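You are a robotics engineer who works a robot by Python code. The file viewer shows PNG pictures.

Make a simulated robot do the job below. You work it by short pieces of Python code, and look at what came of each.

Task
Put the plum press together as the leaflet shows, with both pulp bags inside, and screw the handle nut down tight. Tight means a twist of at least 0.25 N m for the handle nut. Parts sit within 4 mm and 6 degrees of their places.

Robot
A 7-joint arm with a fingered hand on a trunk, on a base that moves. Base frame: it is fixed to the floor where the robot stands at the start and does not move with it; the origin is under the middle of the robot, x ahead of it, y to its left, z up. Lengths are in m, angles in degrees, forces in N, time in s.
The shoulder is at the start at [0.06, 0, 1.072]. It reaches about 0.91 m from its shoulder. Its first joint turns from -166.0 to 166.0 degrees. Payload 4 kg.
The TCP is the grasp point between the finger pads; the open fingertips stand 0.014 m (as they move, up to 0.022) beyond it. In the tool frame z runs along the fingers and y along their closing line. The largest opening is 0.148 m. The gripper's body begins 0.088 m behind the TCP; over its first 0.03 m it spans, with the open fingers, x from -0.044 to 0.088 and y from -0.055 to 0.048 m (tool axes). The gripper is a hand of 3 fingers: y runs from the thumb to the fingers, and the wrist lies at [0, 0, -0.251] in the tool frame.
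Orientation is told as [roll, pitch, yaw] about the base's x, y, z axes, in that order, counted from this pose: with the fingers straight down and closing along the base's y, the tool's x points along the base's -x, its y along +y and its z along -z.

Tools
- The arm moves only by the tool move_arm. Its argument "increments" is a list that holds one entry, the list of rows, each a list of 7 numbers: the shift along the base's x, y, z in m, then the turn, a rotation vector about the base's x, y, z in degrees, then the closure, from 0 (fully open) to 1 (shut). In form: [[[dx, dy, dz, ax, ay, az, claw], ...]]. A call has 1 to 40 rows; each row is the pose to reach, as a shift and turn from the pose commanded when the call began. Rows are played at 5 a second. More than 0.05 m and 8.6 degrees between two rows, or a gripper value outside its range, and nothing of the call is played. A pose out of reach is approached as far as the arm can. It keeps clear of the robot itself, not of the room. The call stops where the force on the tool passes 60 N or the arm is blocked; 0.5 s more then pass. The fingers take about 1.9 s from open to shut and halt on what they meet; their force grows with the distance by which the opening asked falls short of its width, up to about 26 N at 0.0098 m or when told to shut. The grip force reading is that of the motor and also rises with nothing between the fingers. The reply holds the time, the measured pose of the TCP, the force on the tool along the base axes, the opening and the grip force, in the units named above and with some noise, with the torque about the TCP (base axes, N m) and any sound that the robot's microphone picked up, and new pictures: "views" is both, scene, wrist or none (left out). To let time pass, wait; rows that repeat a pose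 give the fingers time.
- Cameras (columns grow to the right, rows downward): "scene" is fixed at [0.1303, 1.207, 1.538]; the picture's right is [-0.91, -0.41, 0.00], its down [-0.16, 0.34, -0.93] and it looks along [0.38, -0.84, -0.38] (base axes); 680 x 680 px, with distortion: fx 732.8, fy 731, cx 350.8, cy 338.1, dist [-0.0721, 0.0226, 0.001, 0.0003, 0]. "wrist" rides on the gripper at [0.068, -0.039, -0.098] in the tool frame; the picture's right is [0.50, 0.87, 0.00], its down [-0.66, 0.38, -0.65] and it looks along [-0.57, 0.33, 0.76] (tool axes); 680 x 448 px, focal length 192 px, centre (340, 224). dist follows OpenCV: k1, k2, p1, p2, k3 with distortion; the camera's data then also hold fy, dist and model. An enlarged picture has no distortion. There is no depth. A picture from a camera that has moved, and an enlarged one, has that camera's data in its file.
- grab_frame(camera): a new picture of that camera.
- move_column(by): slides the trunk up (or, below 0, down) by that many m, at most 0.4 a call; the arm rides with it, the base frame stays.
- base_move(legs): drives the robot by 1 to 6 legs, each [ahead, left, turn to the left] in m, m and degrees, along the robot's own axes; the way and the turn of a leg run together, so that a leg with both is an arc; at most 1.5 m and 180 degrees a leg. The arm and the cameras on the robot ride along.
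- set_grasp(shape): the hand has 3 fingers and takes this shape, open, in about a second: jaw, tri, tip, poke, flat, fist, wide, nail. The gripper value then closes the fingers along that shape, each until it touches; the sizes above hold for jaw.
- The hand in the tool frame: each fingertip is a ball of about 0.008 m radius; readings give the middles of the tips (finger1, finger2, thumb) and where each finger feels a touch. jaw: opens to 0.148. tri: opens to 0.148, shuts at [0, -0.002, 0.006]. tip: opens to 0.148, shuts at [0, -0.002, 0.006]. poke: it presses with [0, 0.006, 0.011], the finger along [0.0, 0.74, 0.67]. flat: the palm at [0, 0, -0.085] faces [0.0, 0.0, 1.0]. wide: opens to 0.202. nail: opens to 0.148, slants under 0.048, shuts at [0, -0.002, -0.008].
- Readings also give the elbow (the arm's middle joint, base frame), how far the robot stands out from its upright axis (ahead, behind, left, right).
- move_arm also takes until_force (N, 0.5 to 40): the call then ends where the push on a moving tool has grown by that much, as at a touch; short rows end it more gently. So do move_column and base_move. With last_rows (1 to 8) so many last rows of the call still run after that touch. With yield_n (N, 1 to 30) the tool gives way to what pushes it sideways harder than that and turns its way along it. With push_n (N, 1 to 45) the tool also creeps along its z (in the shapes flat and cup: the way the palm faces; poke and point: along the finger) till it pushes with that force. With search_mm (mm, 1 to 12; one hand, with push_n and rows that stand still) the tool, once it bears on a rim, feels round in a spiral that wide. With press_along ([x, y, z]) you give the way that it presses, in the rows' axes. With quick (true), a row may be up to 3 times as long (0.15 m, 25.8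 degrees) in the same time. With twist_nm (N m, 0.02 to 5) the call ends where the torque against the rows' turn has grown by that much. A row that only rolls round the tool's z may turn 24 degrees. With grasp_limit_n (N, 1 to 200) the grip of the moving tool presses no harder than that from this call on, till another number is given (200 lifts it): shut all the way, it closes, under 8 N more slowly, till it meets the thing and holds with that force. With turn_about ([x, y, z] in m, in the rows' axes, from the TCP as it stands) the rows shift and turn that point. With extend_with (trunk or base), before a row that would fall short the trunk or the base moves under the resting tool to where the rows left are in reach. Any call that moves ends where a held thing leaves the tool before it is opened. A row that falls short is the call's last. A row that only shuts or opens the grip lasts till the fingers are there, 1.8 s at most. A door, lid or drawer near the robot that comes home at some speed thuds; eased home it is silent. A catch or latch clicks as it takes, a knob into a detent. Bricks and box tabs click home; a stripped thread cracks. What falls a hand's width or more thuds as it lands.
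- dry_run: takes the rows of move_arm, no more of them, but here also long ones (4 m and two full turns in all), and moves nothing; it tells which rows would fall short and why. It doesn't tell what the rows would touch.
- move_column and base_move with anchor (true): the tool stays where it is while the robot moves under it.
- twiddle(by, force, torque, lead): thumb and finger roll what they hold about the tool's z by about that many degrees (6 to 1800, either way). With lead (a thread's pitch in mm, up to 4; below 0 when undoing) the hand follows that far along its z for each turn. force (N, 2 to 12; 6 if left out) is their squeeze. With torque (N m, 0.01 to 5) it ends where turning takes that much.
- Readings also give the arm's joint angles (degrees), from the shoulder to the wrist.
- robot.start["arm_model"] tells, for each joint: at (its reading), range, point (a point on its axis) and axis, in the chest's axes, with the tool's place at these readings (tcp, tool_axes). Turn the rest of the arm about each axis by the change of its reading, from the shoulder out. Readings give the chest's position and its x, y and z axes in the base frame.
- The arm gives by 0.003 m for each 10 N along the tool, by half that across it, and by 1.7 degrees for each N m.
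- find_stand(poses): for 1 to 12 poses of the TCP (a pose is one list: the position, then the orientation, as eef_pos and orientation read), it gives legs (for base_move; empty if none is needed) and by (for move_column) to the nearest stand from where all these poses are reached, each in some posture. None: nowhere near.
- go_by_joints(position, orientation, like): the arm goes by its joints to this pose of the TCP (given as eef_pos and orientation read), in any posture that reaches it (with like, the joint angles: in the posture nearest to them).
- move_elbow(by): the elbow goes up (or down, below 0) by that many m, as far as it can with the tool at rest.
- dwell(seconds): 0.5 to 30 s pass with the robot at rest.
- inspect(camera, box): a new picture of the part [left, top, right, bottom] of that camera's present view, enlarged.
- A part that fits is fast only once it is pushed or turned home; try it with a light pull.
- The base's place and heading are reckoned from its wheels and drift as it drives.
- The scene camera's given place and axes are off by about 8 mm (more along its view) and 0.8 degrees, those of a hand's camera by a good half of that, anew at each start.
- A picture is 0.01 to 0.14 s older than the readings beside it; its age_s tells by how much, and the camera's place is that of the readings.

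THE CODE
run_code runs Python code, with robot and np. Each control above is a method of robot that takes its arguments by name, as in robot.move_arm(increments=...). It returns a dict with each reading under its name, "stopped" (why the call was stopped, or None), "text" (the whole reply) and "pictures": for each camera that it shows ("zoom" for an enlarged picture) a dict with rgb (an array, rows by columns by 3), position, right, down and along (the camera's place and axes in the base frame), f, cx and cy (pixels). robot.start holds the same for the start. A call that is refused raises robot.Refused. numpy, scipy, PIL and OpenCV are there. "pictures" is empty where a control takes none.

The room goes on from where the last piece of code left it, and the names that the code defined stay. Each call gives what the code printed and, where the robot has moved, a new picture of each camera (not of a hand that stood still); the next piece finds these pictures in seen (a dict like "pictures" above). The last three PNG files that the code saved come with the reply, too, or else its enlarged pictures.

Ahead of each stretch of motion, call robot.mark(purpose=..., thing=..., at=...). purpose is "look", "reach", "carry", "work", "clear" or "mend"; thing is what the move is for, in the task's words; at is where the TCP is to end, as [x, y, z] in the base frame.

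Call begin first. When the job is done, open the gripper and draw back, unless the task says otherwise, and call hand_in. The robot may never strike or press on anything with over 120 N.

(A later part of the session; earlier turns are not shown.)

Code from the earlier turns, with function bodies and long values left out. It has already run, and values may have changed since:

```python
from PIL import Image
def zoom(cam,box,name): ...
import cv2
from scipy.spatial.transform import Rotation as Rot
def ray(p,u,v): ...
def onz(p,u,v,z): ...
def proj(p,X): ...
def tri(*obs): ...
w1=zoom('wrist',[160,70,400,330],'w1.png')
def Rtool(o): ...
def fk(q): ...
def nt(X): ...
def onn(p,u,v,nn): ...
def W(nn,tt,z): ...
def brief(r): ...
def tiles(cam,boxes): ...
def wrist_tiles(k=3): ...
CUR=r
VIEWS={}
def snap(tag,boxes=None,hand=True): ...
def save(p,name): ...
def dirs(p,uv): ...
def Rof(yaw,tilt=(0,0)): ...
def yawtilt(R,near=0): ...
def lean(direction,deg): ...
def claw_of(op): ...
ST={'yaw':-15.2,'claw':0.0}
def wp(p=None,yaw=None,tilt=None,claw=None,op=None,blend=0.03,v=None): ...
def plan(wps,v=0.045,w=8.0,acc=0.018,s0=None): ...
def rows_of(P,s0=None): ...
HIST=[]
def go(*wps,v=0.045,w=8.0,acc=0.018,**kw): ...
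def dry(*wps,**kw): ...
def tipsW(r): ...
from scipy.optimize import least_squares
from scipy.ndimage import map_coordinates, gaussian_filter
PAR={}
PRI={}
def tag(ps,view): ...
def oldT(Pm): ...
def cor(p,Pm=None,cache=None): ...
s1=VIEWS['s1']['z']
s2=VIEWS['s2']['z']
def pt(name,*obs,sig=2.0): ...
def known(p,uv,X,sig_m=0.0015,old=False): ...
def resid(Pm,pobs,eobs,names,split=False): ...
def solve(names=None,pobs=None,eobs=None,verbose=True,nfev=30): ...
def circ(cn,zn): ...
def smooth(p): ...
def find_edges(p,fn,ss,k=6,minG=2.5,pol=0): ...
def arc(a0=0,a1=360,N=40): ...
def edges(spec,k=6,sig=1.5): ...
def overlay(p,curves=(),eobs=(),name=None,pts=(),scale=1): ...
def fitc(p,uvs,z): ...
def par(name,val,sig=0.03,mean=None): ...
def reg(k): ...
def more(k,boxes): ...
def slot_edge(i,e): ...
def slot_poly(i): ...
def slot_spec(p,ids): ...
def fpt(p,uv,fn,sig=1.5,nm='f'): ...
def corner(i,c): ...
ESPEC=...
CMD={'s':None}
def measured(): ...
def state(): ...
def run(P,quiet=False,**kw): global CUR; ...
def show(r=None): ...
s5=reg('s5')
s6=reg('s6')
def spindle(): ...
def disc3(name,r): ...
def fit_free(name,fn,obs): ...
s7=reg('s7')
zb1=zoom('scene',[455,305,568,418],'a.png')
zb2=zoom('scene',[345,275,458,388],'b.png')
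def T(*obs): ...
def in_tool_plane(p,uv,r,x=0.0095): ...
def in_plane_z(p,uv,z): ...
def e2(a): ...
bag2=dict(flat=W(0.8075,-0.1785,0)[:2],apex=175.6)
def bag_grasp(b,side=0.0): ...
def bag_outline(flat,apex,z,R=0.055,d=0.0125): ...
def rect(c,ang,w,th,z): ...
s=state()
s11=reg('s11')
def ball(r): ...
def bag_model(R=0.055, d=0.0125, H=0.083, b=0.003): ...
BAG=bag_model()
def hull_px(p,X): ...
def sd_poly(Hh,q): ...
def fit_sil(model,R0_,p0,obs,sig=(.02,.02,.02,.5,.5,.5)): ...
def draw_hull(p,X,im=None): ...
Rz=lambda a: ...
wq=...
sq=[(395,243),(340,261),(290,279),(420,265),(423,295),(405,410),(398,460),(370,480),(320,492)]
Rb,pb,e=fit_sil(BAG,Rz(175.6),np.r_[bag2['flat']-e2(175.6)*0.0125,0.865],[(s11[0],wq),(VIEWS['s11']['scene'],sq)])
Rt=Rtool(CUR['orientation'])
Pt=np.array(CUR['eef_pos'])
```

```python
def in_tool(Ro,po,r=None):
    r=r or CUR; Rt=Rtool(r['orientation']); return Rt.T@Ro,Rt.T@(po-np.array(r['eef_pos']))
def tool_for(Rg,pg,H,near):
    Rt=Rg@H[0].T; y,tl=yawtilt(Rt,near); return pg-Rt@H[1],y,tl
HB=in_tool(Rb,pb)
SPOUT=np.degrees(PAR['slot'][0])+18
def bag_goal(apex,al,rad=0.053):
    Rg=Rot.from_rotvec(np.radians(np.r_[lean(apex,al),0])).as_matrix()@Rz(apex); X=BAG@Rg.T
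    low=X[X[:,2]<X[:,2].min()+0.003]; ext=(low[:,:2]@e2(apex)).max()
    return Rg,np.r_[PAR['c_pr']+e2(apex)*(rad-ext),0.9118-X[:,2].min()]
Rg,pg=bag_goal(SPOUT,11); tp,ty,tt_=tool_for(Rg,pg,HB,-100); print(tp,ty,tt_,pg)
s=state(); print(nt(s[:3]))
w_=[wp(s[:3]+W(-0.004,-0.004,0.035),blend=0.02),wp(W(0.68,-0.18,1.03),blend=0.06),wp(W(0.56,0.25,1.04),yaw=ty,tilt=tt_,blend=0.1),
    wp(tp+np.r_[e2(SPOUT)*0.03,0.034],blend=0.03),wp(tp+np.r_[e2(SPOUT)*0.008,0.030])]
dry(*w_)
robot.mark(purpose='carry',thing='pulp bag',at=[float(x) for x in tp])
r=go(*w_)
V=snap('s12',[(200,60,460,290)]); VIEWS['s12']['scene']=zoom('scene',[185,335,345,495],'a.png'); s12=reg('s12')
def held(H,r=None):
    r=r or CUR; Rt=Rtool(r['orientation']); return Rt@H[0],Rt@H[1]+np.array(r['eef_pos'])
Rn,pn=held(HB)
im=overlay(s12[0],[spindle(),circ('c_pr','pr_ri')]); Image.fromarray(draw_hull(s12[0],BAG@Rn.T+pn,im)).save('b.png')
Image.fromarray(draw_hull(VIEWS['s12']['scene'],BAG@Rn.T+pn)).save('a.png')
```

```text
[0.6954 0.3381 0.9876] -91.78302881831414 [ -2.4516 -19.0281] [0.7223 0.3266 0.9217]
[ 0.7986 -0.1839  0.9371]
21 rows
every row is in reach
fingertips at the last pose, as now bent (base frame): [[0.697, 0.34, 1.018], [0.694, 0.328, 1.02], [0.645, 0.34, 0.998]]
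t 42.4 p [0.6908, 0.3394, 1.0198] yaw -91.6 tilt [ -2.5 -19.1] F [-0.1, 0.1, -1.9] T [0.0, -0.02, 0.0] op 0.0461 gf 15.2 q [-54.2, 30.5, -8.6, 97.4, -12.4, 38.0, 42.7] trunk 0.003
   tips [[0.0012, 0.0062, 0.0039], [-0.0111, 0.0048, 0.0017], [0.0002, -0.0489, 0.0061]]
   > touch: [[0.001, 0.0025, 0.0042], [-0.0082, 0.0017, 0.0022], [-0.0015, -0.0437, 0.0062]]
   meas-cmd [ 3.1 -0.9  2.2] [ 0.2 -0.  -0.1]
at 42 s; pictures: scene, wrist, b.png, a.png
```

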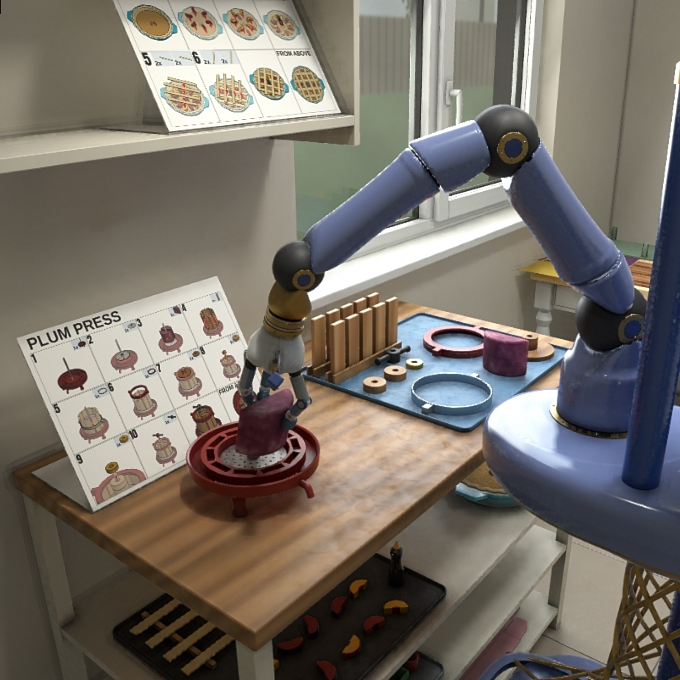

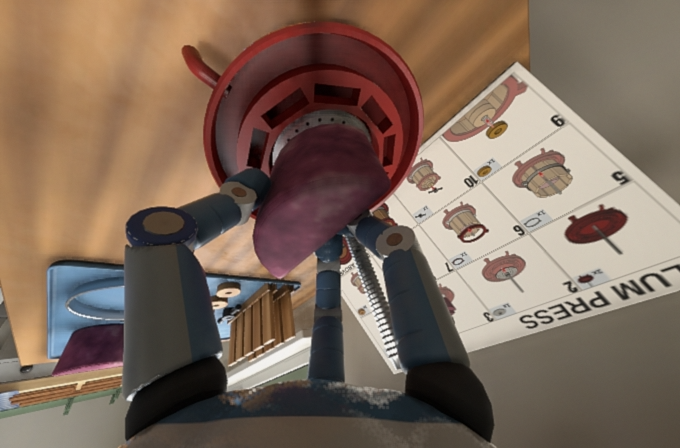

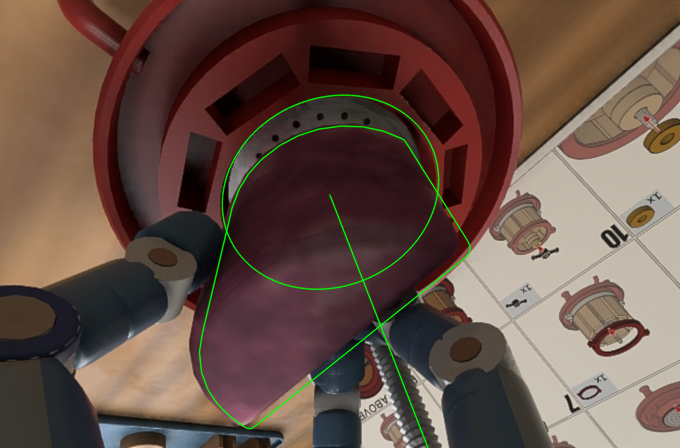

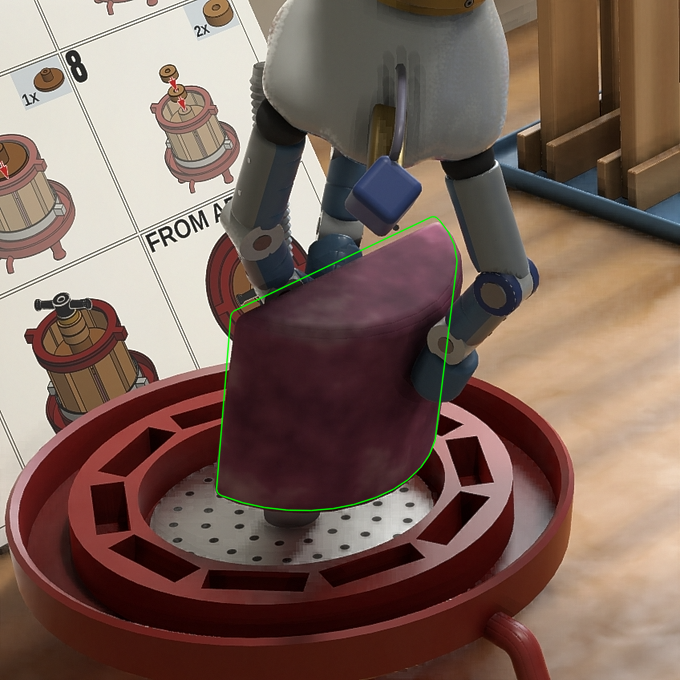

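```python
more('s12',[(330,225,443,380)])
zq=zoom('scene',[195,342,310,465],'a.png'); tag([zq],'scene')
_=overlay(zq,[spindle()]+[slot_poly(i) for i in range(10)],name='a.png')
Image.fromarray(np.vstack([overlay(s12[0],[spindle()]+[slot_poly(i) for i in range(10)]),overlay(s12[1],[spindle()])])).save('b.png')
print(Rtool(CUR['orientation']).T@(spindle()[1]-np.array(CUR['eef_pos'])))
```

```text
[-0.0141  0.0557 -0.0678]
at 42 s; pictures: a.png, b.png
```

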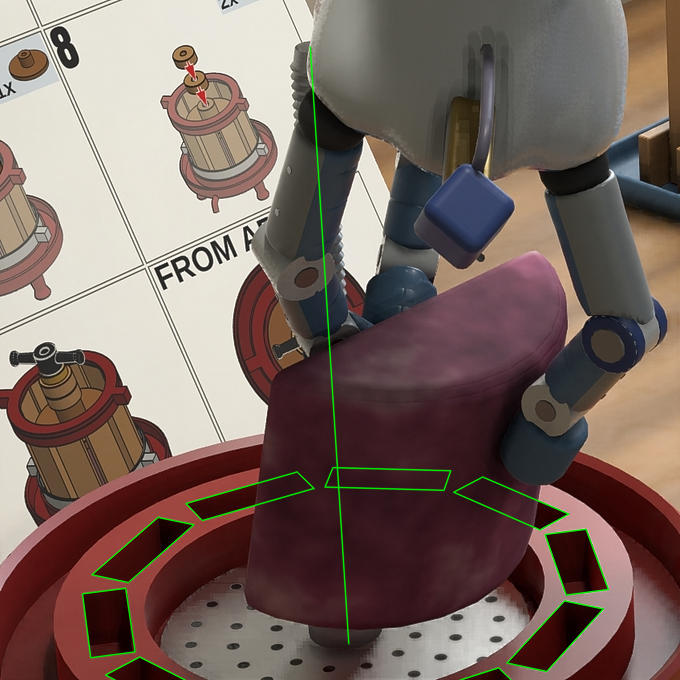

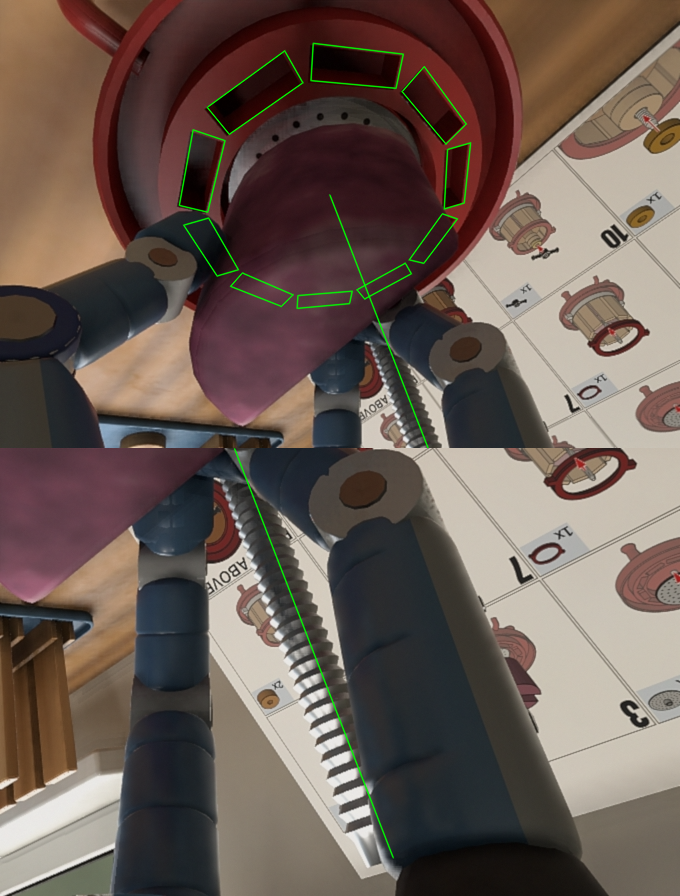

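```python
CH=np.array([0.1447,0.1075,1.1517]); RC=Rz(-15.2)
for r_ in HIST:
    p_,R_,_=fk(r_['joint angles']); pw=CH+RC@p_
    print(r_['clock'],np.round((np.array(r_['eef_pos'])-pw)*1000,1),np.round(np.degrees(Rot.from_matrix(Rtool(r_['orientation'])@(RC@R_).T).as_rotvec()),2),np.round((np.array(r_['chest position'])-CH)*1000,1),r_['robot x, y, heading'],np.round((np.array(r_['elbow'])-(CH+RC@fk(r_['joint angles'])[2][3]))*1000,1))
for k,V in VIEWS.items():
    r_=V['cur'];p=V['full'];Rt=Rtool(r_['orientation']); p_,R_,_=fk(r_['joint angles']); 
    print(k,Rt.T@(p['position']-np.array(r_['eef_pos'])),(RC@R_).T@(p['position']-CH-RC@p_),(RC@R_).T@p['along'],p['age_s'])
```

```text
6.0 [1.7 0.2 0.6] [ 0.04  0.09 -0.02] [-0.1  0.5  0.4] [0.1443, 0.1076, -15.2] [ 0.6  0.8 -0.1]
7.6 [ 1.9  0.2 -0.2] [-0.03 -0.03  0.17] [-0.1  0.4  0.4] [0.1443, 0.1076, -15.2] [-0.9 -0.4 -0. ]
9.2 [1.2 0.  1. ] [-0.04 -0.03  0.12] [-0.1  0.5  0.3] [0.1443, 0.1076, -15.2] [3.5 2.4 1.3]
10.1 [-0.   0.3 -0.8] [-0.04  0.15  0.06] [-0.1  0.4  0.4] [0.1443, 0.1076, -15.2] [ 2.8 -0.2  0.5]
13.7 [1.4 0.4 2. ] [-0.   -0.08 -0.03] [0.1 0.5 0.3] [0.1443, 0.1076, -15.2] [-0.1 -4.4  2. ]
16.6 [ 1.1  0.3 -0.1] [-0.02  0.12  0.12] [0.2 0.6 0.3] [0.1443, 0.1076, -15.2] [0.3 0.8 3.1]
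18.4 [1.7 0.4 1.1] [ 0.04  0.02 -0.07] [-0.1  0.7  0.3] [0.1443, 0.1076, -15.2] [ 1.5 -0.8  1.1]
20.4 [-0.6  1.5 -1.2] [-0.04  0.05  0.02] [0.1 0.6 0.2] [0.1443, 0.1076, -15.2] [ 1.  -1.4  2.2]
32.4 [ 0.  -0.  -0.5] [ 0.16 -0.01 -0.08] [ 0.6 -0.4 -0.9] [0.1443, 0.1076, -15.2] [1.2 1.8 1.1]
33.4 [ 1.4 -0.8 -1.2] [ 0.2   0.11 -0.11] [ 0.8 -0.5 -0.9] [0.1443, 0.1076, -15.2] [1.2 1.3 1.3]
35.5 [ 2.3 -0.4 -1. ] [-0.    0.    0.01] [ 0.9 -0.4 -0.9] [0.1443, 0.1076, -15.2] [1.3 1.4 1.3]
36.4 [ 1.   1.2 -0.5] [-0.03  0.    0.  ] [ 0.9 -0.3 -0.9] [0.1443, 0.1076, -15.2] [1.3 1.4 1.3]
37.6 [ 0.4  0.1 -0.1] [ 0.17 -0.03  0.02] [ 0.6 -0.4 -0.9] [0.1442, 0.1076, -15.2] [ 0.1  0.3 -0.3]
42.4 [ 2.1 -0.2  1. ] [-0.2  -0.08  0.12] [0.3 1.7 0.3] [0.1443, 0.1076, -15.2] [-1.   2.5  1.2]
s1 [ 0.0674 -0.0381 -0.0991] [ 0.0673 -0.0377 -0.0986] [-0.5667  0.3272  0.7562] 0.052
s2 [ 0.0685 -0.0413 -0.0979] [ 0.068  -0.0395 -0.0986] [-0.5662  0.327   0.7566] 0.032
s3 [ 0.07   -0.0394 -0.098 ] [ 0.0696 -0.0384 -0.0989] [-0.5663  0.3261  0.7569] 0.025
s4 [ 0.0683 -0.0386 -0.0961] [ 0.0682 -0.0373 -0.0981] [-0.5653  0.3279  0.757 ] 0.042
s5 [ 0.068  -0.0389 -0.0989] [ 0.0676 -0.0377 -0.0989] [-0.5653  0.3261  0.7577] 0.03
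s6 [ 0.0682 -0.0392 -0.0979] [ 0.0679 -0.0371 -0.098 ] [-0.5652  0.3257  0.758 ] 0.028
s7 [ 0.0666 -0.0375 -0.1   ] [ 0.0683 -0.038  -0.099 ] [-0.5651  0.3284  0.7568] 0.029
s8 [ 0.0683 -0.0387 -0.0984] [ 0.0681 -0.0387 -0.0981] [-0.5671  0.3254  0.7565] 0.047
s9 [ 0.0696 -0.04   -0.0995] [ 0.0693 -0.038  -0.0979] [-0.5656  0.3263  0.7574] 0.028
s10 [ 0.0682 -0.0386 -0.0991] [ 0.0695 -0.038  -0.0983] [-0.5649  0.3274  0.7574] 0.025
s11 [ 0.0689 -0.0389 -0.0968] [ 0.0687 -0.0386 -0.0968] [-0.5664  0.3259  0.757 ] 0.022
s12 [ 0.0684 -0.0403 -0.0977] [ 0.0684 -0.0383 -0.0977] [-0.5666  0.3269  0.7564] 0.024
at 42 s; pictures: none, as the robot has not moved
```

```python
def spl(Pm,s): return np.c_[np.tile(Pm['c_pr'],(len(s),1)),s]
def online(p,uvs,fn,srange,sig=2.5,nm='line'):
    ss=np.linspace(*srange,800); a=proj(cor(p),fn(PAR,ss)); uv=np.array(uvs,float)
    return (p,uv,fn,np.array([ss[np.argmin(((a-q)**2).sum(1))] for q in uv]),sig,nm)
MAN=[online(s12[1],[(256,90),(295,200),(330,300)],spl,(0.95,1.1),3),online(s5[1],[(350,330),(346,430)],spl,(1.05,1.1),3)]
fpt(s6[1],(418,392),lambda Pm:np.r_[Pm['c_pr'],Pm['sp_z'][1]][None],4,'sptop')
print(fitc(zb2,[(471,385),(520,330),(600,310),(680,306),(490,408),(600,451),(680,456)],0.885),fitc(s1[1],[(95,176),(180,205),(250,280),(272,340),(240,392),(170,404),(80,385)],0.885))
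print(fitc(zb2,[(516,375),(560,338),(640,324),(560,416),(660,437)],0.885),fitc(s1[1],[(90,207),(170,228),(235,290),(243,345),(180,379),(90,358)],0.885))
for k in list(PRI):
    if k.startswith('v_'): PRI[k]=(np.zeros(6),np.array([.0005]*3+[np.radians(.06)]*3))
def tag(ps,view):
    for p in ps: p['view']=view
    if view!='scene' and 'v_'+view not in PAR: par('v_'+view,np.zeros(6),[.0005]*3+[np.radians(.06)]*3)
ESPEC+=slot_spec(s5[0],[-2,-1,0,1,2])+slot_spec(s6[0],[-2,-1,0,1,2])+slot_spec(s7[0],[-3,-2,-1,0,1,2])+slot_spec(s12[0],[-2,-1,0])
for k in (6,3):
    EOBS=edges(ESPEC,k)+MAN; SD=solve(verbose=False)
for k in ('scene','wrist','c_pr','pr_ro','slot','sp_z'): print(k,PAR[k],SD[k])
for k in PAR:
    if k.startswith('v_'): print(k,np.round(PAR[k][:3]*1000,1),np.round(np.degrees(PAR[k][3:]),2))
Image.fromarray(np.vstack([overlay(s12[0],[spindle()]+[slot_poly(i) for i in range(10)]),overlay(s12[1],[spindle()])])).save('b.png')
```

```text
(array([ 0.5804, -0.3875]), np.float64(0.08318133636429119)) (array([ 0.5817, -0.3956]), np.float64(0.08444996385328533))
(array([ 0.5822, -0.3868]), np.float64(0.06271714687376055)) (array([ 0.5786, -0.3888]), np.float64(0.06276816819290185))
scene [-0.014   0.0025 -0.0043  0.0111  0.0014  0.0091] [0.0023 0.0014 0.0019 0.001  0.0016 0.0008]
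wrist [ 0.0068 -0.0045 -0.0016  0.0023  0.0027 -0.0019] [0.0006 0.0006 0.0007 0.0012 0.0012 0.0013]
c_pr [0.7193 0.327 ] [0.0006 0.0007]
pr_ro [0.9271 0.0857] [0.0007 0.0002]
slot [2.5508 0.0634 0.0762 0.0188] [0.0015 0.0001 0.0002 0.0001]
sp_z [0.9091 1.1029] [0.0009 0.0007]
v_s0 [ 0.1  0.1 -0.2] [ 0.    0.03 -0.01]
v_s1 [-0.2  0.1 -0.1] [-0.    0.03  0.01]
v_s2 [0.6 0.3 0.1] [ 0.02 -0.02  0.02]
v_s3 [ 0.4  0.  -0.2] [ 0.   -0.01  0.01]
v_s4 [-0.6 -0.5  0.7] [-0.07  0.01 -0.01]
v_s5 [-0.3  0.1 -0.1] [ 0.03 -0.01 -0.01]
v_s6 [-0.3 -0.5 -0.2] [-0.03  0.01 -0.02]
v_s7 [ 0.3  0.1 -0.6] [ 0.01 -0.   -0.02]
v_s8 [-0.  0.  0.] [ 0. -0. -0.]
v_s9 [-0.  0.  0.] [-0. -0. -0.]
v_s10 [-0. -0.  0.] [-0. -0. -0.]
v_s11 [ 0.  0. -0.] [-0. -0. -0.]
v_s12 [0.4 0.4 0.4] [-0.01 -0.01  0.02]
at 42 s; pictures: b.png
```

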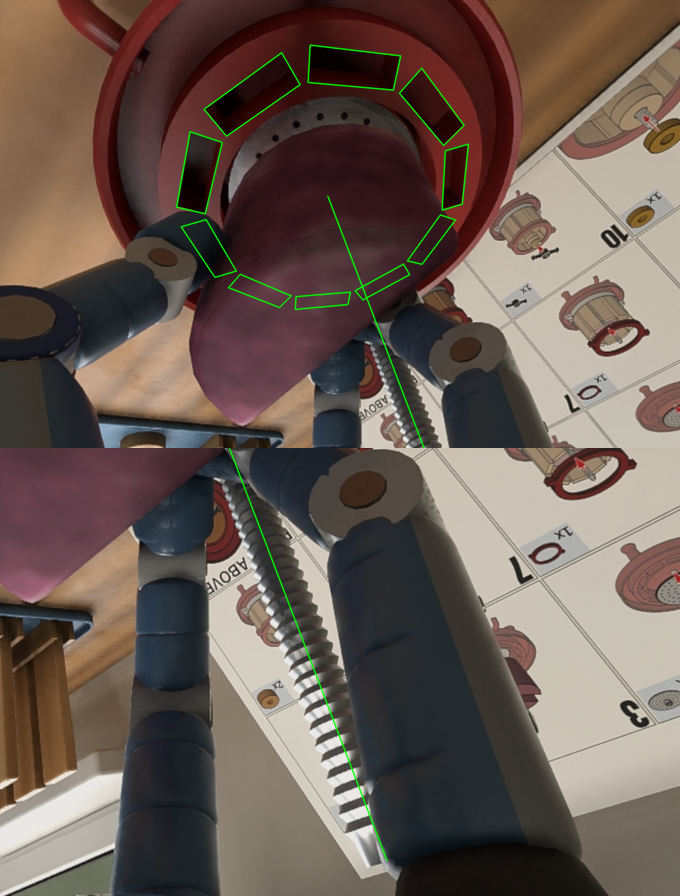

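```python
Ms=[];Mp=[]
for k,V in VIEWS.items():
    r_=V['cur'];p=V['full'];Rt=Rtool(r_['orientation']); Ms.append(Rt.T@np.stack([p['right'],p['down'],p['along']],1)); Mp.append(Rt.T@(p['position']-np.array(r_['eef_pos'])))
MR=Rot.from_matrix(np.array(Ms)).mean().as_matrix(); MP=np.mean(Mp,0); print(MP)
def pose_of(p):
    Rc=Rot.from_matrix(np.stack([p['right'],p['down'],p['along']],1)).as_matrix(); Rt=Rc@MR.T; return Rt,np.array(p['position'])-Rt@MP
POSE={'p':VIEWS['s12']['full']}
def pose(): return pose_of(POSE['p'])
def measured():
    Rt,Pt=pose(); y,tl=yawtilt(Rt,ST['yaw']); return np.r_[Pt,y,tl,ST['claw']]
def run(P,quiet=False,sync=True,**kw):
    global CUR
    while len(P):
        part,P=P[:40],P[40:]
        r=robot.move_arm(increments=[rows_of(part)],views='none' if len(P) else 'wrist',**kw); CUR=r; ST['yaw']=part[-1][3]; ST['claw']=part[-1][6]; HIST.append(r)
        CMD['s']=part[-1].copy()
        if r['stopped']: break
    POSE['p']=(r['pictures'] or robot.grab_frame(camera='wrist')['pictures'])['wrist']
    m=measured(); e=m-CMD['s']
    if r['stopped'] or np.linalg.norm(e[:3])>0.004 or any(k in kw for k in ('push_n','yield_n','search_mm')): CMD['s']=m
    elif sync: CMD['s'][:6]+=0.6*e[:6]
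    if not quiet: show(r); print('   cam-tcp',m[:3],'meas-cmd',np.round(e[:3]*1000,1),np.round(e[3:6],1))
    return r
def in_tool(Ro,po): Rt,Pt=pose(); return Rt.T@Ro,Rt.T@(po-Pt)
def held(H): Rt,Pt=pose(); return Rt@H[0],Rt@H[1]+Pt
def tipsN(): Rt,Pt=pose(); return Pt+np.array(CUR['fingertips'])@Rt.T
print(measured(),CMD['s']); CMD['s']=measured()
wq=[(243,426),(215,408),(196,372),(191,335),(205,280),(236,192),(262,152),(300,130),(345,124),(390,134),(408,148),(435,196),(459,240),(440,272),(400,304),(340,350),(290,392)]
sq=[(538,252),(440,298),(340,345),(274,372),(260,480),(248,595),(258,612),(320,626),(400,629),(470,612),(520,570),(533,510),(567,310),(560,275)]
Rb,pb,e=fit_sil(BAG,Rn,pn,[(s12[0],wq),(zq,sq)]); print(e)
HB=in_tool(Rb,pb); print(HB)
Image.fromarray(np.vstack([draw_hull(s12[0],BAG@Rb.T+pb),draw_hull(zq,BAG@Rb.T+pb)])).save('a.png')
Rg,pg=bag_goal(SPOUT,11); tp,ty,tt_=tool_for(Rg,pg,HB,-100); print(tp,ty,tt_,pg)
Rt=Rof(ty,tt_); print('spindle in tool',[(Rt.T@(np.r_[PAR['c_pr'],z]-tp)).round(4) for z in (0.99,1.0,1.03,1.08,1.1025)])
```

```text
[ 0.0684 -0.0391 -0.0983]
[  0.6896   0.3395   1.0186 -91.6592  -2.3826 -18.9988   1.    ] [  0.6877   0.3403   1.0176 -91.783   -2.4516 -19.0281   1.    ]
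[ 1.   0.4 -3.3 -0.6  0.7 -3.2  0.3  0.6 -0.5 -1.1  0.9  1.5  1.3  2.1  2.3  1.   2.8 -0.5 -4.2 -5.2 -1.4 -0.5 -1.1  0.3 -1.8  0.1  3.2  2.  -3.1
  1.5  3.3]
(array([[ 0.2402, -0.9707,  0.0029],
       [-0.9631, -0.238 ,  0.1259],
       [-0.1215, -0.033 , -0.992 ]]), array([-0.0076,  0.0038,  0.0701]))
[0.696  0.338  0.9868] -91.85280751038488 [ -3.0832 -17.8145] [0.7208 0.3266 0.9217]
spindle in tool [array([-0.0102,  0.0234,  0.0047]), array([-0.0106,  0.0264, -0.0048]), array([-0.0119,  0.0357, -0.0333]), array([-0.014 ,  0.051 , -0.0809]), array([-0.015 ,  0.0579, -0.1023])]
at 42 s; pictures: a.png
```

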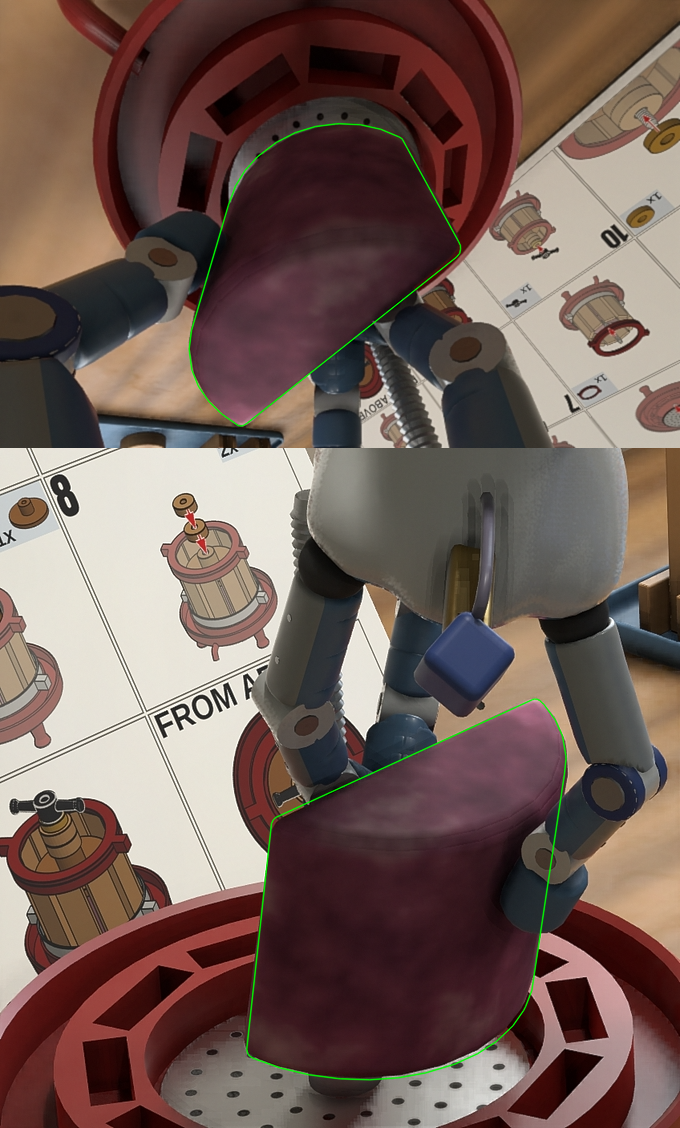

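```python
Rg,pg=bag_goal(SPOUT,12); tp,ty,tt_=tool_for(Rg,pg,HB,-100); print(tp,ty,tt_)
r=go(wp(tp+np.array([0,0,0.02]),yaw=ty,tilt=tt_,blend=0.006),wp(tp+np.array([0,0,-0.004])),v=0.006,until_force=2.5)
V=snap('s13',[(200,60,460,290)]); VIEWS['s13']['scene']=zoom('scene',[185,345,345,505],'a.png'); s13=reg('s13')
Rn,pn=held(HB); print((BAG@Rn.T+pn)[:,2].min())
Image.fromarray(draw_hull(s13[0],BAG@Rn.T+pn)).save('b.png')
```

```text
[0.6948 0.3384 0.9873] -91.83585790067086 [ -3.354  -18.7768]
t 44.2 p [0.6946, 0.3381, 0.9974] yaw -91.8 tilt [ -3.1 -18.9] F [-0.5, 0.2, -3.6] T [0.02, -0.01, 0.02] op 0.0464 gf 15.2 q [-54.4, 33.5, -9.1, 97.0, -13.1, 36.2, 43.6] trunk 0.002
   tips [[0.0003, 0.0061, 0.005], [-0.0115, 0.0036, 0.0018], [0.0002, -0.0489, 0.0061]]
   > touch: [[0.0011, 0.0018, 0.0035], [-0.0077, 0.001, 0.0016], [-0.0001, -0.0437, 0.006]]
   > stopped in row 7: the force on the tool changed by as much as was asked; the commanded pose now lies on the row's line, as far along as the tool got
   cam-tcp [0.6944 0.3371 0.9961] meas-cmd [-0.4 -1.3 12.9] [-0.   0.  -0.2]
0.9206273474179145
at 44 s; pictures: scene, wrist, a.png, b.png
```

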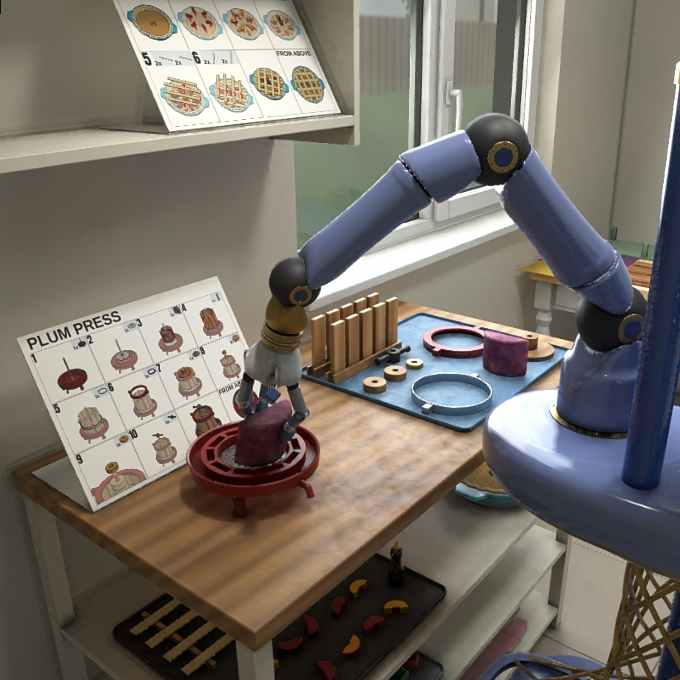

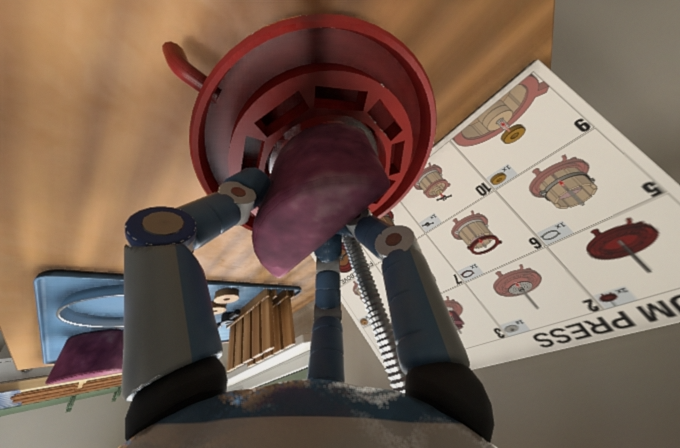

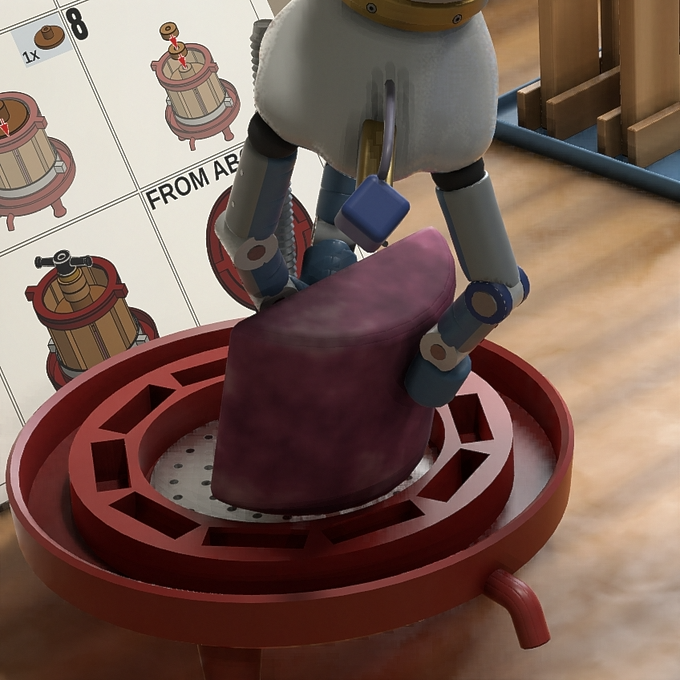

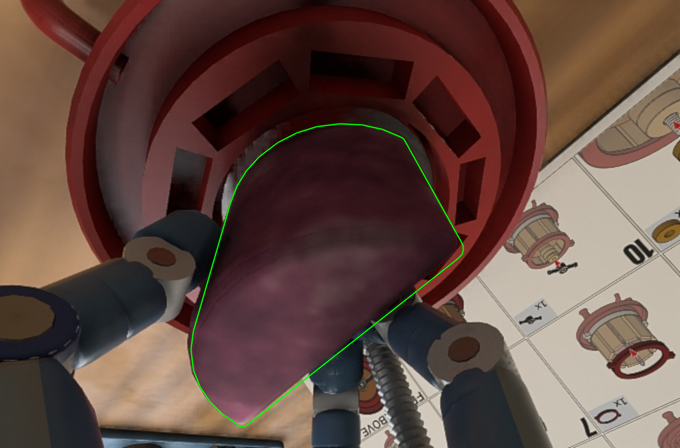

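```python
s=state(); a=np.r_[e2(SPOUT),0]
r=go(wp(s[:3]+a*0.0027+[0,0.0005,0],blend=0.001),wp(s[:3]+a*0.0027+[0,0.0005,-0.004],blend=0.002),wp(s[:3]+a*0.0015+[0,0.0005,-0.012]),v=0.003,until_force=3.5)
V=snap('s14',[(200,60,460,290)]); VIEWS['s14']['scene']=zoom('scene',[185,345,345,505],'a.png'); s14=reg('s14')
Rn,pn=held(HB); print((BAG@Rn.T+pn)[:,2].min())
Image.fromarray(draw_hull(s14[0],BAG@Rn.T+pn)).save('b.png')
```

```text
t 45.8 p [0.6924, 0.3394, 0.9896] yaw -91.8 tilt [ -3.2 -18.8] F [-0.1, 1.0, -0.4] T [-0.01, 0.02, -0.03] op 0.0459 gf 15.2 q [-54.9, 33.9, -9.3, 97.7, -13.2, 35.3, 44.3] trunk 0.002
   tips [[0.0003, 0.0061, 0.005], [-0.0115, 0.0036, 0.0018], [0.0002, -0.0489, 0.0061]]
   > touch: [[0.0007, 0.002, 0.0048], [-0.0087, 0.0011, 0.0022], [0.0002, -0.0446, 0.0058]]
   > stopped in row 5: the force on the tool changed by as much as was asked; the commanded pose now lies on the row's line, as far along as the tool got
   cam-tcp [0.6905 0.3391 0.9896] meas-cmd [-2.4  1.1  5.5] [0.1 0.1 0.2]
0.9141567876671511
at 46 s; pictures: scene, wrist, a.png, b.png
```

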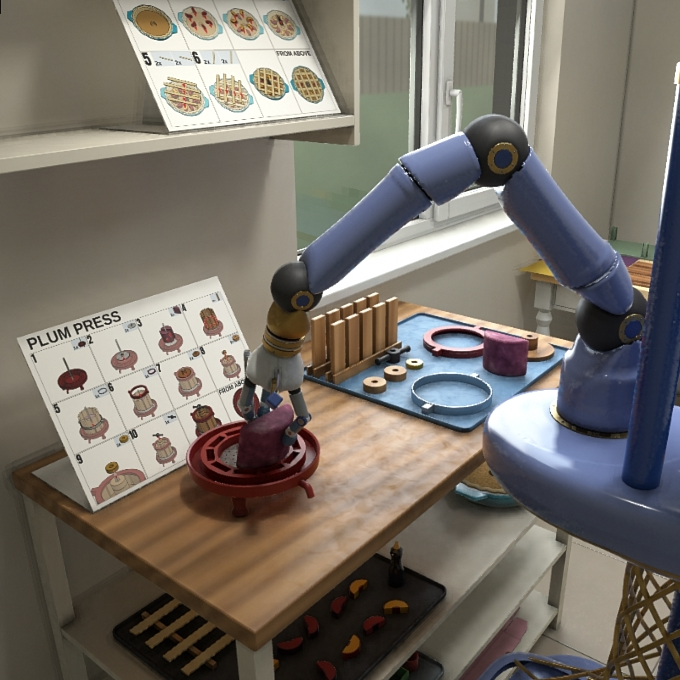

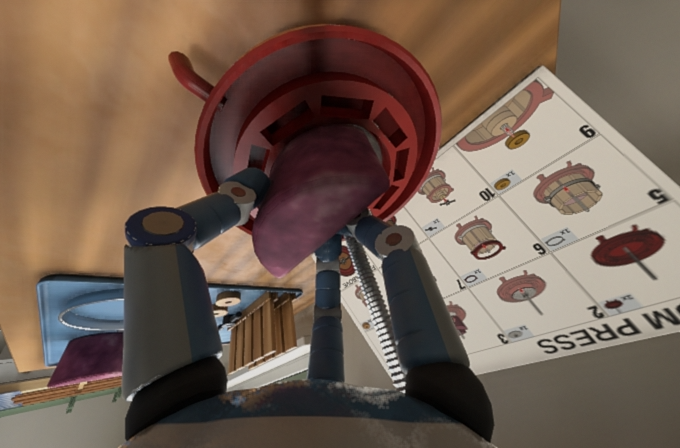

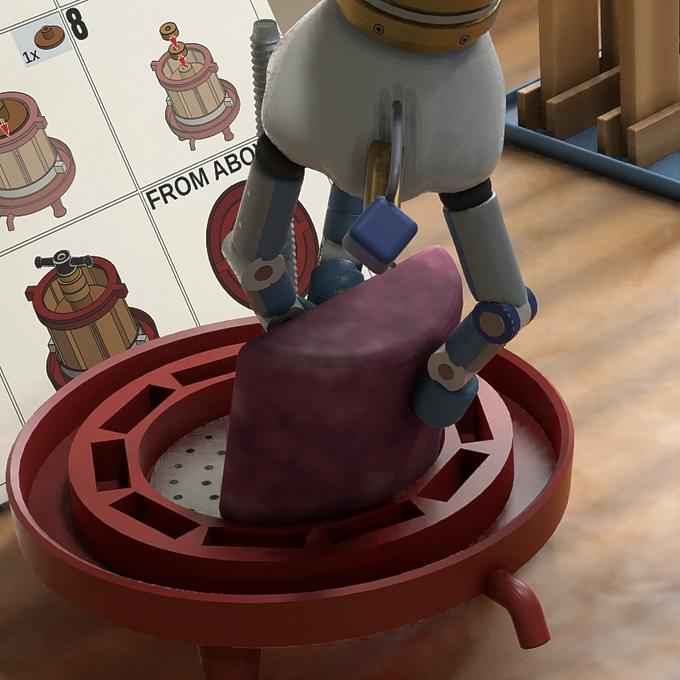

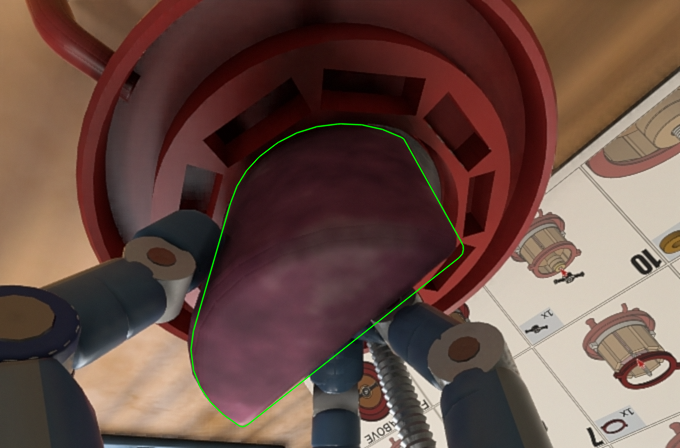

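```python
s=state(); Rt,Pt=pose()
robot.mark(purpose='clear',thing='pulp bag',at=[float(x) for x in s[:3]+a*0.03+[0,0,0.05]])
p1=s[:3]-Rt[:,0]*0.003-a*0.001
r=run(np.array([np.r_[s[:3]+(p1-s[:3])*min(1,(i+1)/3),s[3:6],claw_of(op)] for i,op in enumerate((0.03,0.045,0.06,0.075,0.09,0.097))]))
VIEWS['s14b']=None; del VIEWS['s14b']
zz=zoom('scene',[185,345,345,505],'a.png')
```

```text
t 49.3 p [0.6927, 0.3353, 0.9901] yaw -91.8 tilt [ -3.2 -18.9] F [0.3, -0.2, -0.2] T [-0.01, 0.04, 0.01] op 0.0947 gf 0.0 q [-54.5, 33.7, -9.3, 98.0, -13.3, 35.0, 44.0] trunk 0.002
   tips [[0.0492, 0.0281, 0.0055], [-0.048, 0.0275, 0.0071], [0.0001, -0.0561, 0.0062]]
   > mean force: [0.52, 0.02, 0.13]
   cam-tcp [0.6919 0.3352 0.9898] meas-cmd [ 0.5 -0.7  0.1] [-0.1 -0.  -0.1]
at 49 s; pictures: scene, wrist, a.png
```

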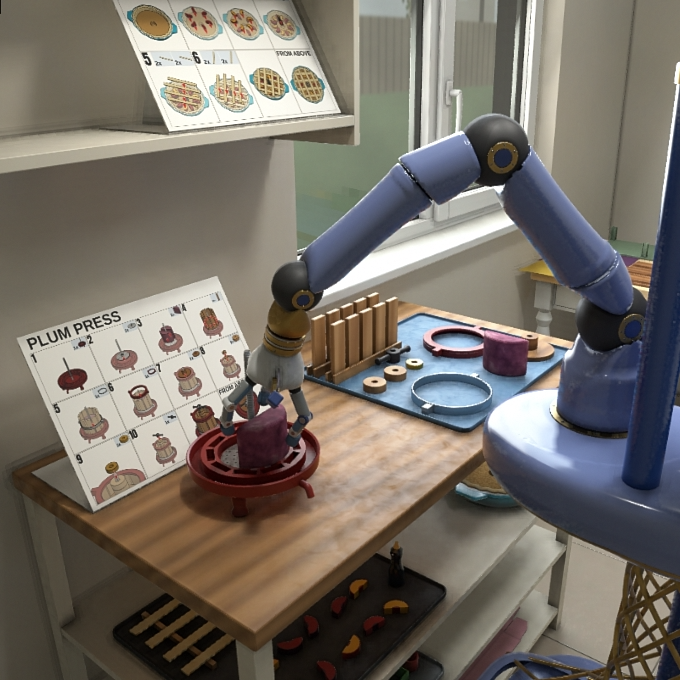

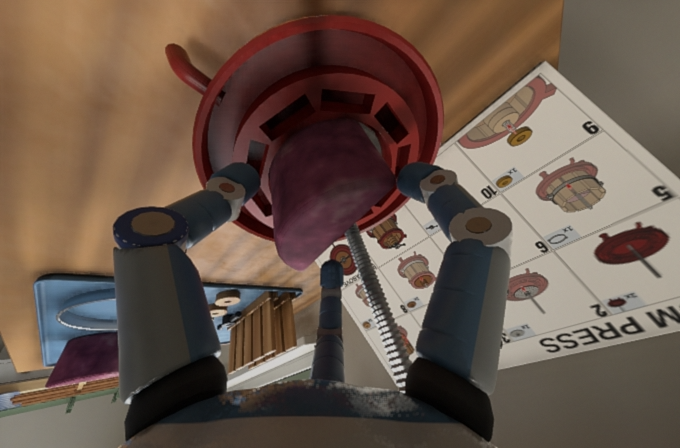

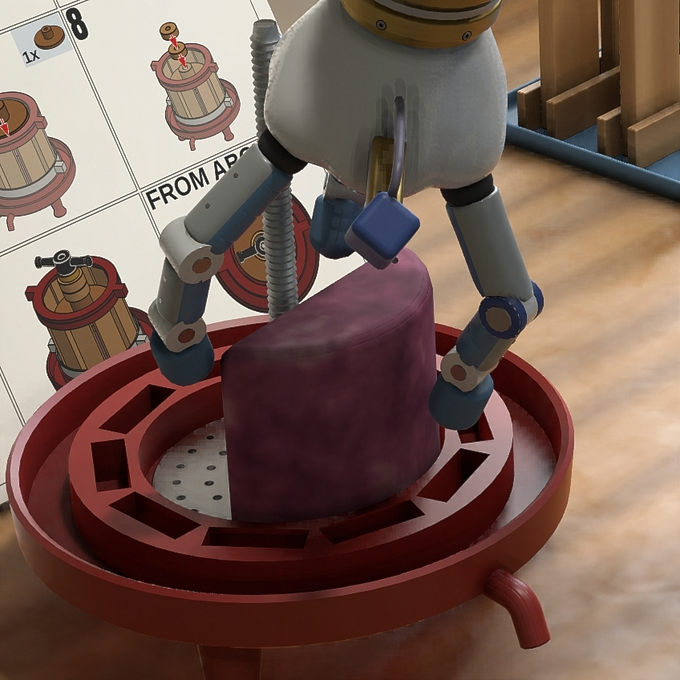

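```python
V=snap('s15',[(200,60,460,290)]); V['scene']=zz; s15=reg('s15')
sq=[(300,302),(240,342),(222,362),(226,440),(231,510),(436,320),(438,390),(425,268)]
Image.fromarray(np.vstack([draw_hull(p,BAG@Rz(SPOUT).T+np.r_[PAR['c_pr'],0.9122]) for p in (s15[0],zz)])).save('a.png')
```

```text
at 49 s; pictures: a.png
```

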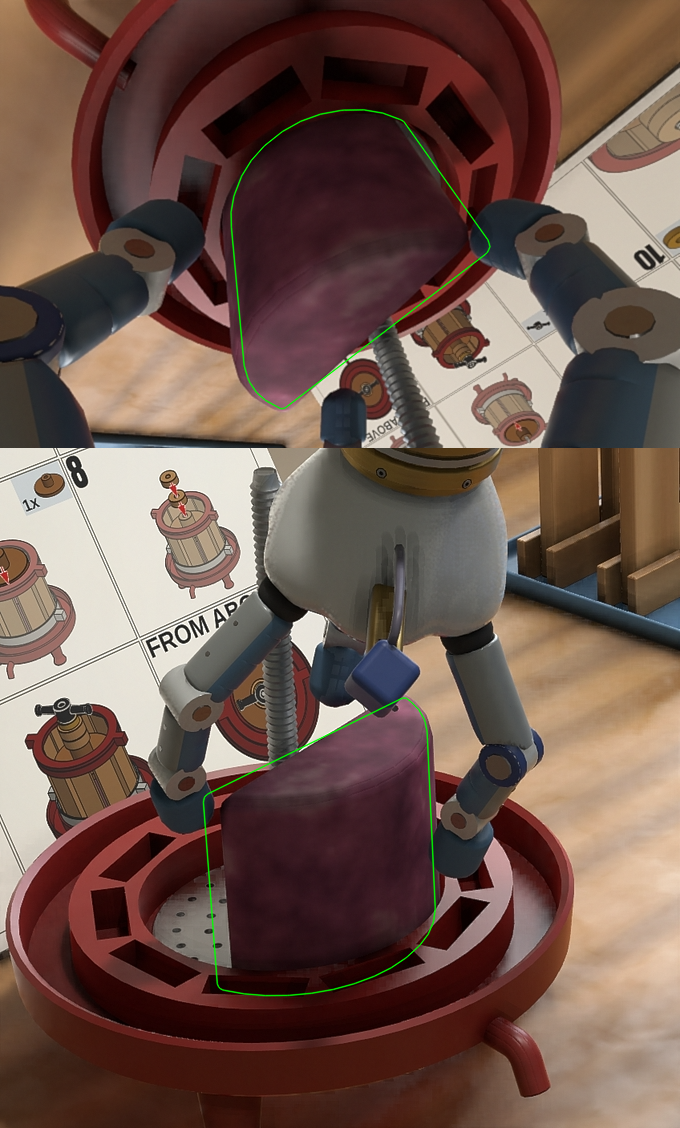

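```python
sq=[(300,304),(245,339),(222,362),(226,440),(231,510),(436,320),(438,380),(425,270)]
wq=[(283,409),(255,398),(236,370),(227,270),(222,225),(398,124),(435,180),(468,236),(440,272),(390,316),(330,372),(360,111),(300,122)]
Rq,pq,e=fit_sil(BAG,Rz(SPOUT),np.r_[PAR['c_pr'],0.9122],[(s15[0],wq),(zz,sq)],sig=(.02,.02,.001,.01,.01,.5)); print(e)
print(Rq[:,2],np.degrees(np.arctan2(Rq[1,0],Rq[0,0]))-SPOUT, Rz(SPOUT).T@(pq+Rq@[0.03,0,0.04]-np.r_[PAR['c_pr'],0.9122])-[0.03,0,0.04])
```

```text
[-1.1  0.1  0.1  0.9  2.7  3.6  3.  -0.9 -1.1 -0.9  1.8 -1.6 -4.   1.8 -1.4 -1.2  0.4  0.4  0.7  0.2 -4.5]
[-0.0052  0.0035  1.    ] 4.419228816025708 [ 0.0022  0.0039 -0.0005]
at 49 s; pictures: none, as the robot has not moved
```

```python
def sil_points(p,X,k=7,step=9,mask=None,colour=None):
    """edge points near the projected hull; colour(rgb)->score that is high on the thing"""
    Hh=hull_px(p,X); Hh=np.vstack([Hh,Hh[:1]]); L=np.r_[0,np.cumsum(np.linalg.norm(np.diff(Hh,axis=0),axis=1))]; ss=np.arange(0,L[-1],step)
    f=lambda s:np.c_[np.interp(s%L[-1],L,Hh[:,0]),np.interp(s%L[-1],L,Hh[:,1])]
    a=f(ss); d=f(ss+2)-f(ss-2); d/=np.linalg.norm(d,axis=1)[:,None]; nr=np.c_[-d[:,1],d[:,0]]; nr*=np.sign(((a-Hh.mean(0))*nr).sum(1))[:,None]
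    H,Wd=p['rgb'].shape[:2]; g=gaussian_filter(colour(p['rgb'].astype(np.float32)),0.9) if colour else None
    o=np.arange(-k-1,k+1.01,0.25); out=[]
    for aa,nn_,dd in zip(a,nr,d):
        if not(k+2<aa[0]<Wd-k-3 and k+2<aa[1]<H-k-3) or (mask and mask(*aa)): continue
        Xs=aa[None,None]+nn_[None,None]*o[None,:,None]+dd[None,None]*np.array([-1.5,0,1.5])[:,None,None]
        if colour: pr=map_coordinates(g,[Xs[...,1],Xs[...,0]],order=1).mean(0); G=pr[:-4]-pr[4:]
        else:
            pr=np.stack([map_coordinates(smooth(p)[:,:,c],[Xs[...,1],Xs[...,0]],order=1).mean(0) for c in range(3)],-1); G=np.linalg.norm(pr[:-4]-pr[4:],axis=1)/np.sqrt(3)
        oo=o[2:-2]; m=(G*np.exp(-0.5*(oo/(0.9*k))**2)).argmax()
        if 1<m<len(oo)-2 and G[m]>2.0:
            sl=slice(max(0,m-4),m+5); ww=np.maximum(0,G[sl]-0.6*G[m]); out.append(aa+nn_*(ww*oo[sl]).sum()/ww.sum())
    return np.array(out).reshape(-1,2)
def dots(im,uv):
    for u_,v_ in uv: cv2.circle(im,(int(u_*16),int(v_*16)),20,(255,255,0),-1,cv2.LINE_AA,4)
    return im
red=lambda im:100*(im[...,0]-im[...,1])/(im[...,0]+im[...,1]+25)
bag1=dict(flat=W(0.5045,-0.1727,0)[:2],apex=75.7)
x=np.r_[bag1['flat']-e2(75.7)*0.0125,0.8655,75.7,0.055,0.0125,0.083,0.003]
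mk=lambda x:bag_model(*x[4:])@Rz(x[3]).T+x[:3]
vs=[(zb1,None),(s1[1],lambda u_,v_:u_<290 and v_>225),(s2[5],lambda u_,v_:(u_>315 and v_>185)),(w1,lambda u_,v_:u_<295)]
for it in range(3):
    ob=[(p,sil_points(p,mk(x),k=6 if p is not w1 else 3,mask=m,colour=red)) for p,m in vs]
    x0=x.copy(); s_=least_squares(lambda x:np.concatenate([sd_poly(hull_px(p,mk(x)),q)/1.5 for p,q in ob]),x,x_scale=[1e-3]*3+[1]+[1e-3]*4,loss='cauchy'); x=s_.x
print(x,np.std(s_.fun)*1.5); XB1=x
Image.fromarray(np.vstack([dots(draw_hull(p,mk(x)),q)[:470] for p,q in ob[:3]])).save('a.png')
```

```text
[ 0.4398 -0.3074  0.8652 75.1646  0.0564  0.0131  0.0834  0.0043] 0.9982667499002655
at 49 s; pictures: a.png
```

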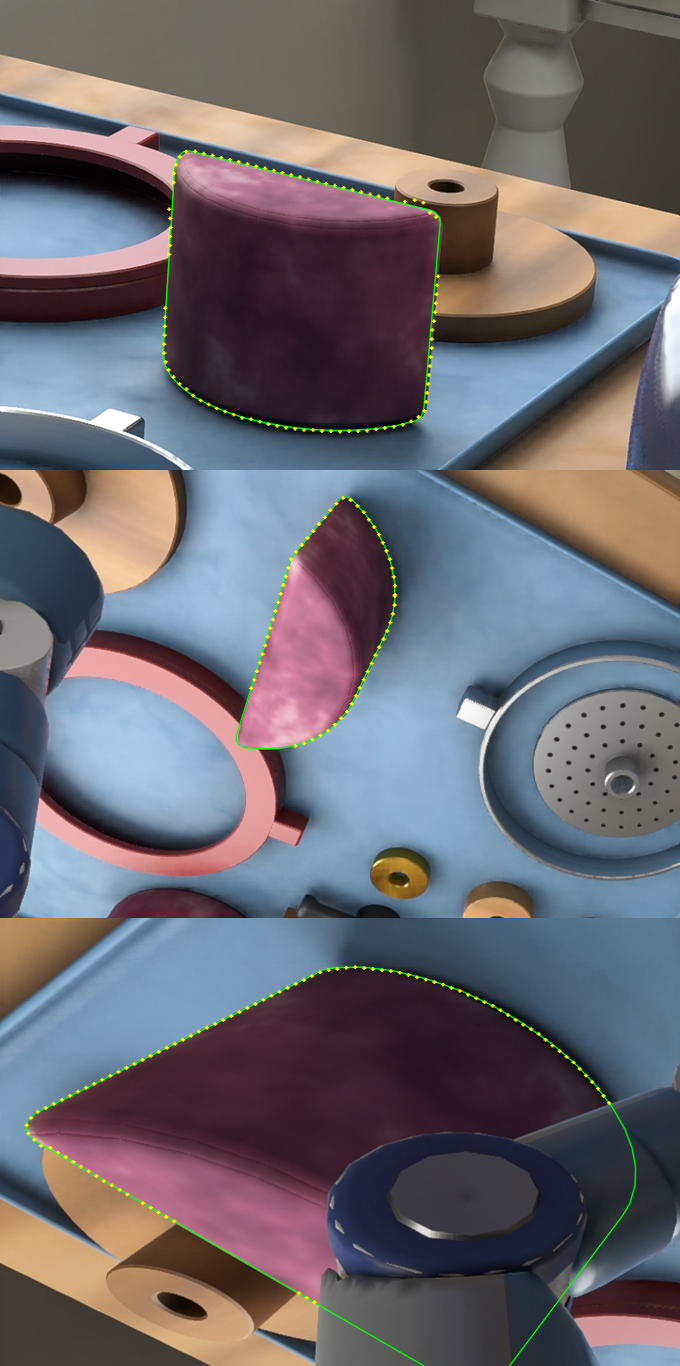

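```python
BAG=bag_model(*XB1[4:]); bag1=dict(flat=XB1[:2]+e2(XB1[3])*XB1[5],apex=XB1[3])
def refine_view(view,spec):
    """fix one wrist view's small pose error from the press's slots"""
    for k in (5,3):
        eo=edges(spec,k); solve(['v_'+view],[],eo,verbose=False)
    print('view',view,np.round(PAR['v_'+view][:3]*1000,1),sum(len(e[1]) for e in eo),'edges, rms',np.round(np.median(np.abs(np.concatenate(resid(PAR,[],eo,[],True))))*1.5,2))
refine_view('s15',slot_spec(s15[0],[-2,-1,0]))
z15=zoom('scene',[215,385,328,498],'a.png'); tag([z15],'scene')
def bag_report(Rq,pq,apex):
    print('axis',Rq[:,2],'turn',(np.degrees(np.arctan2(Rq[1,0],Rq[0,0]))-apex+180)%360-180,'centroid off (out, side, up) mm',np.round(1000*(Rz(apex).T@(pq+Rq@[0.031,0,0.04]-np.r_[PAR['c_pr'],0.9122])-[0.031,0,0.04]),1),'origin',np.round(1000*Rz(apex).T@(pq-np.r_[PAR['c_pr'],0.9122]),1))
Image.fromarray(np.vstack([cv2.convertScaleAbs(draw_hull(p,BAG@Rq.T+pq),alpha=1.7) for p in (s15[0],z15)])).save('a.png')
```

```text
view s15 [0.6 1.2 0.7] 42 edges, rms 0.24
at 49 s; pictures: a.png
```

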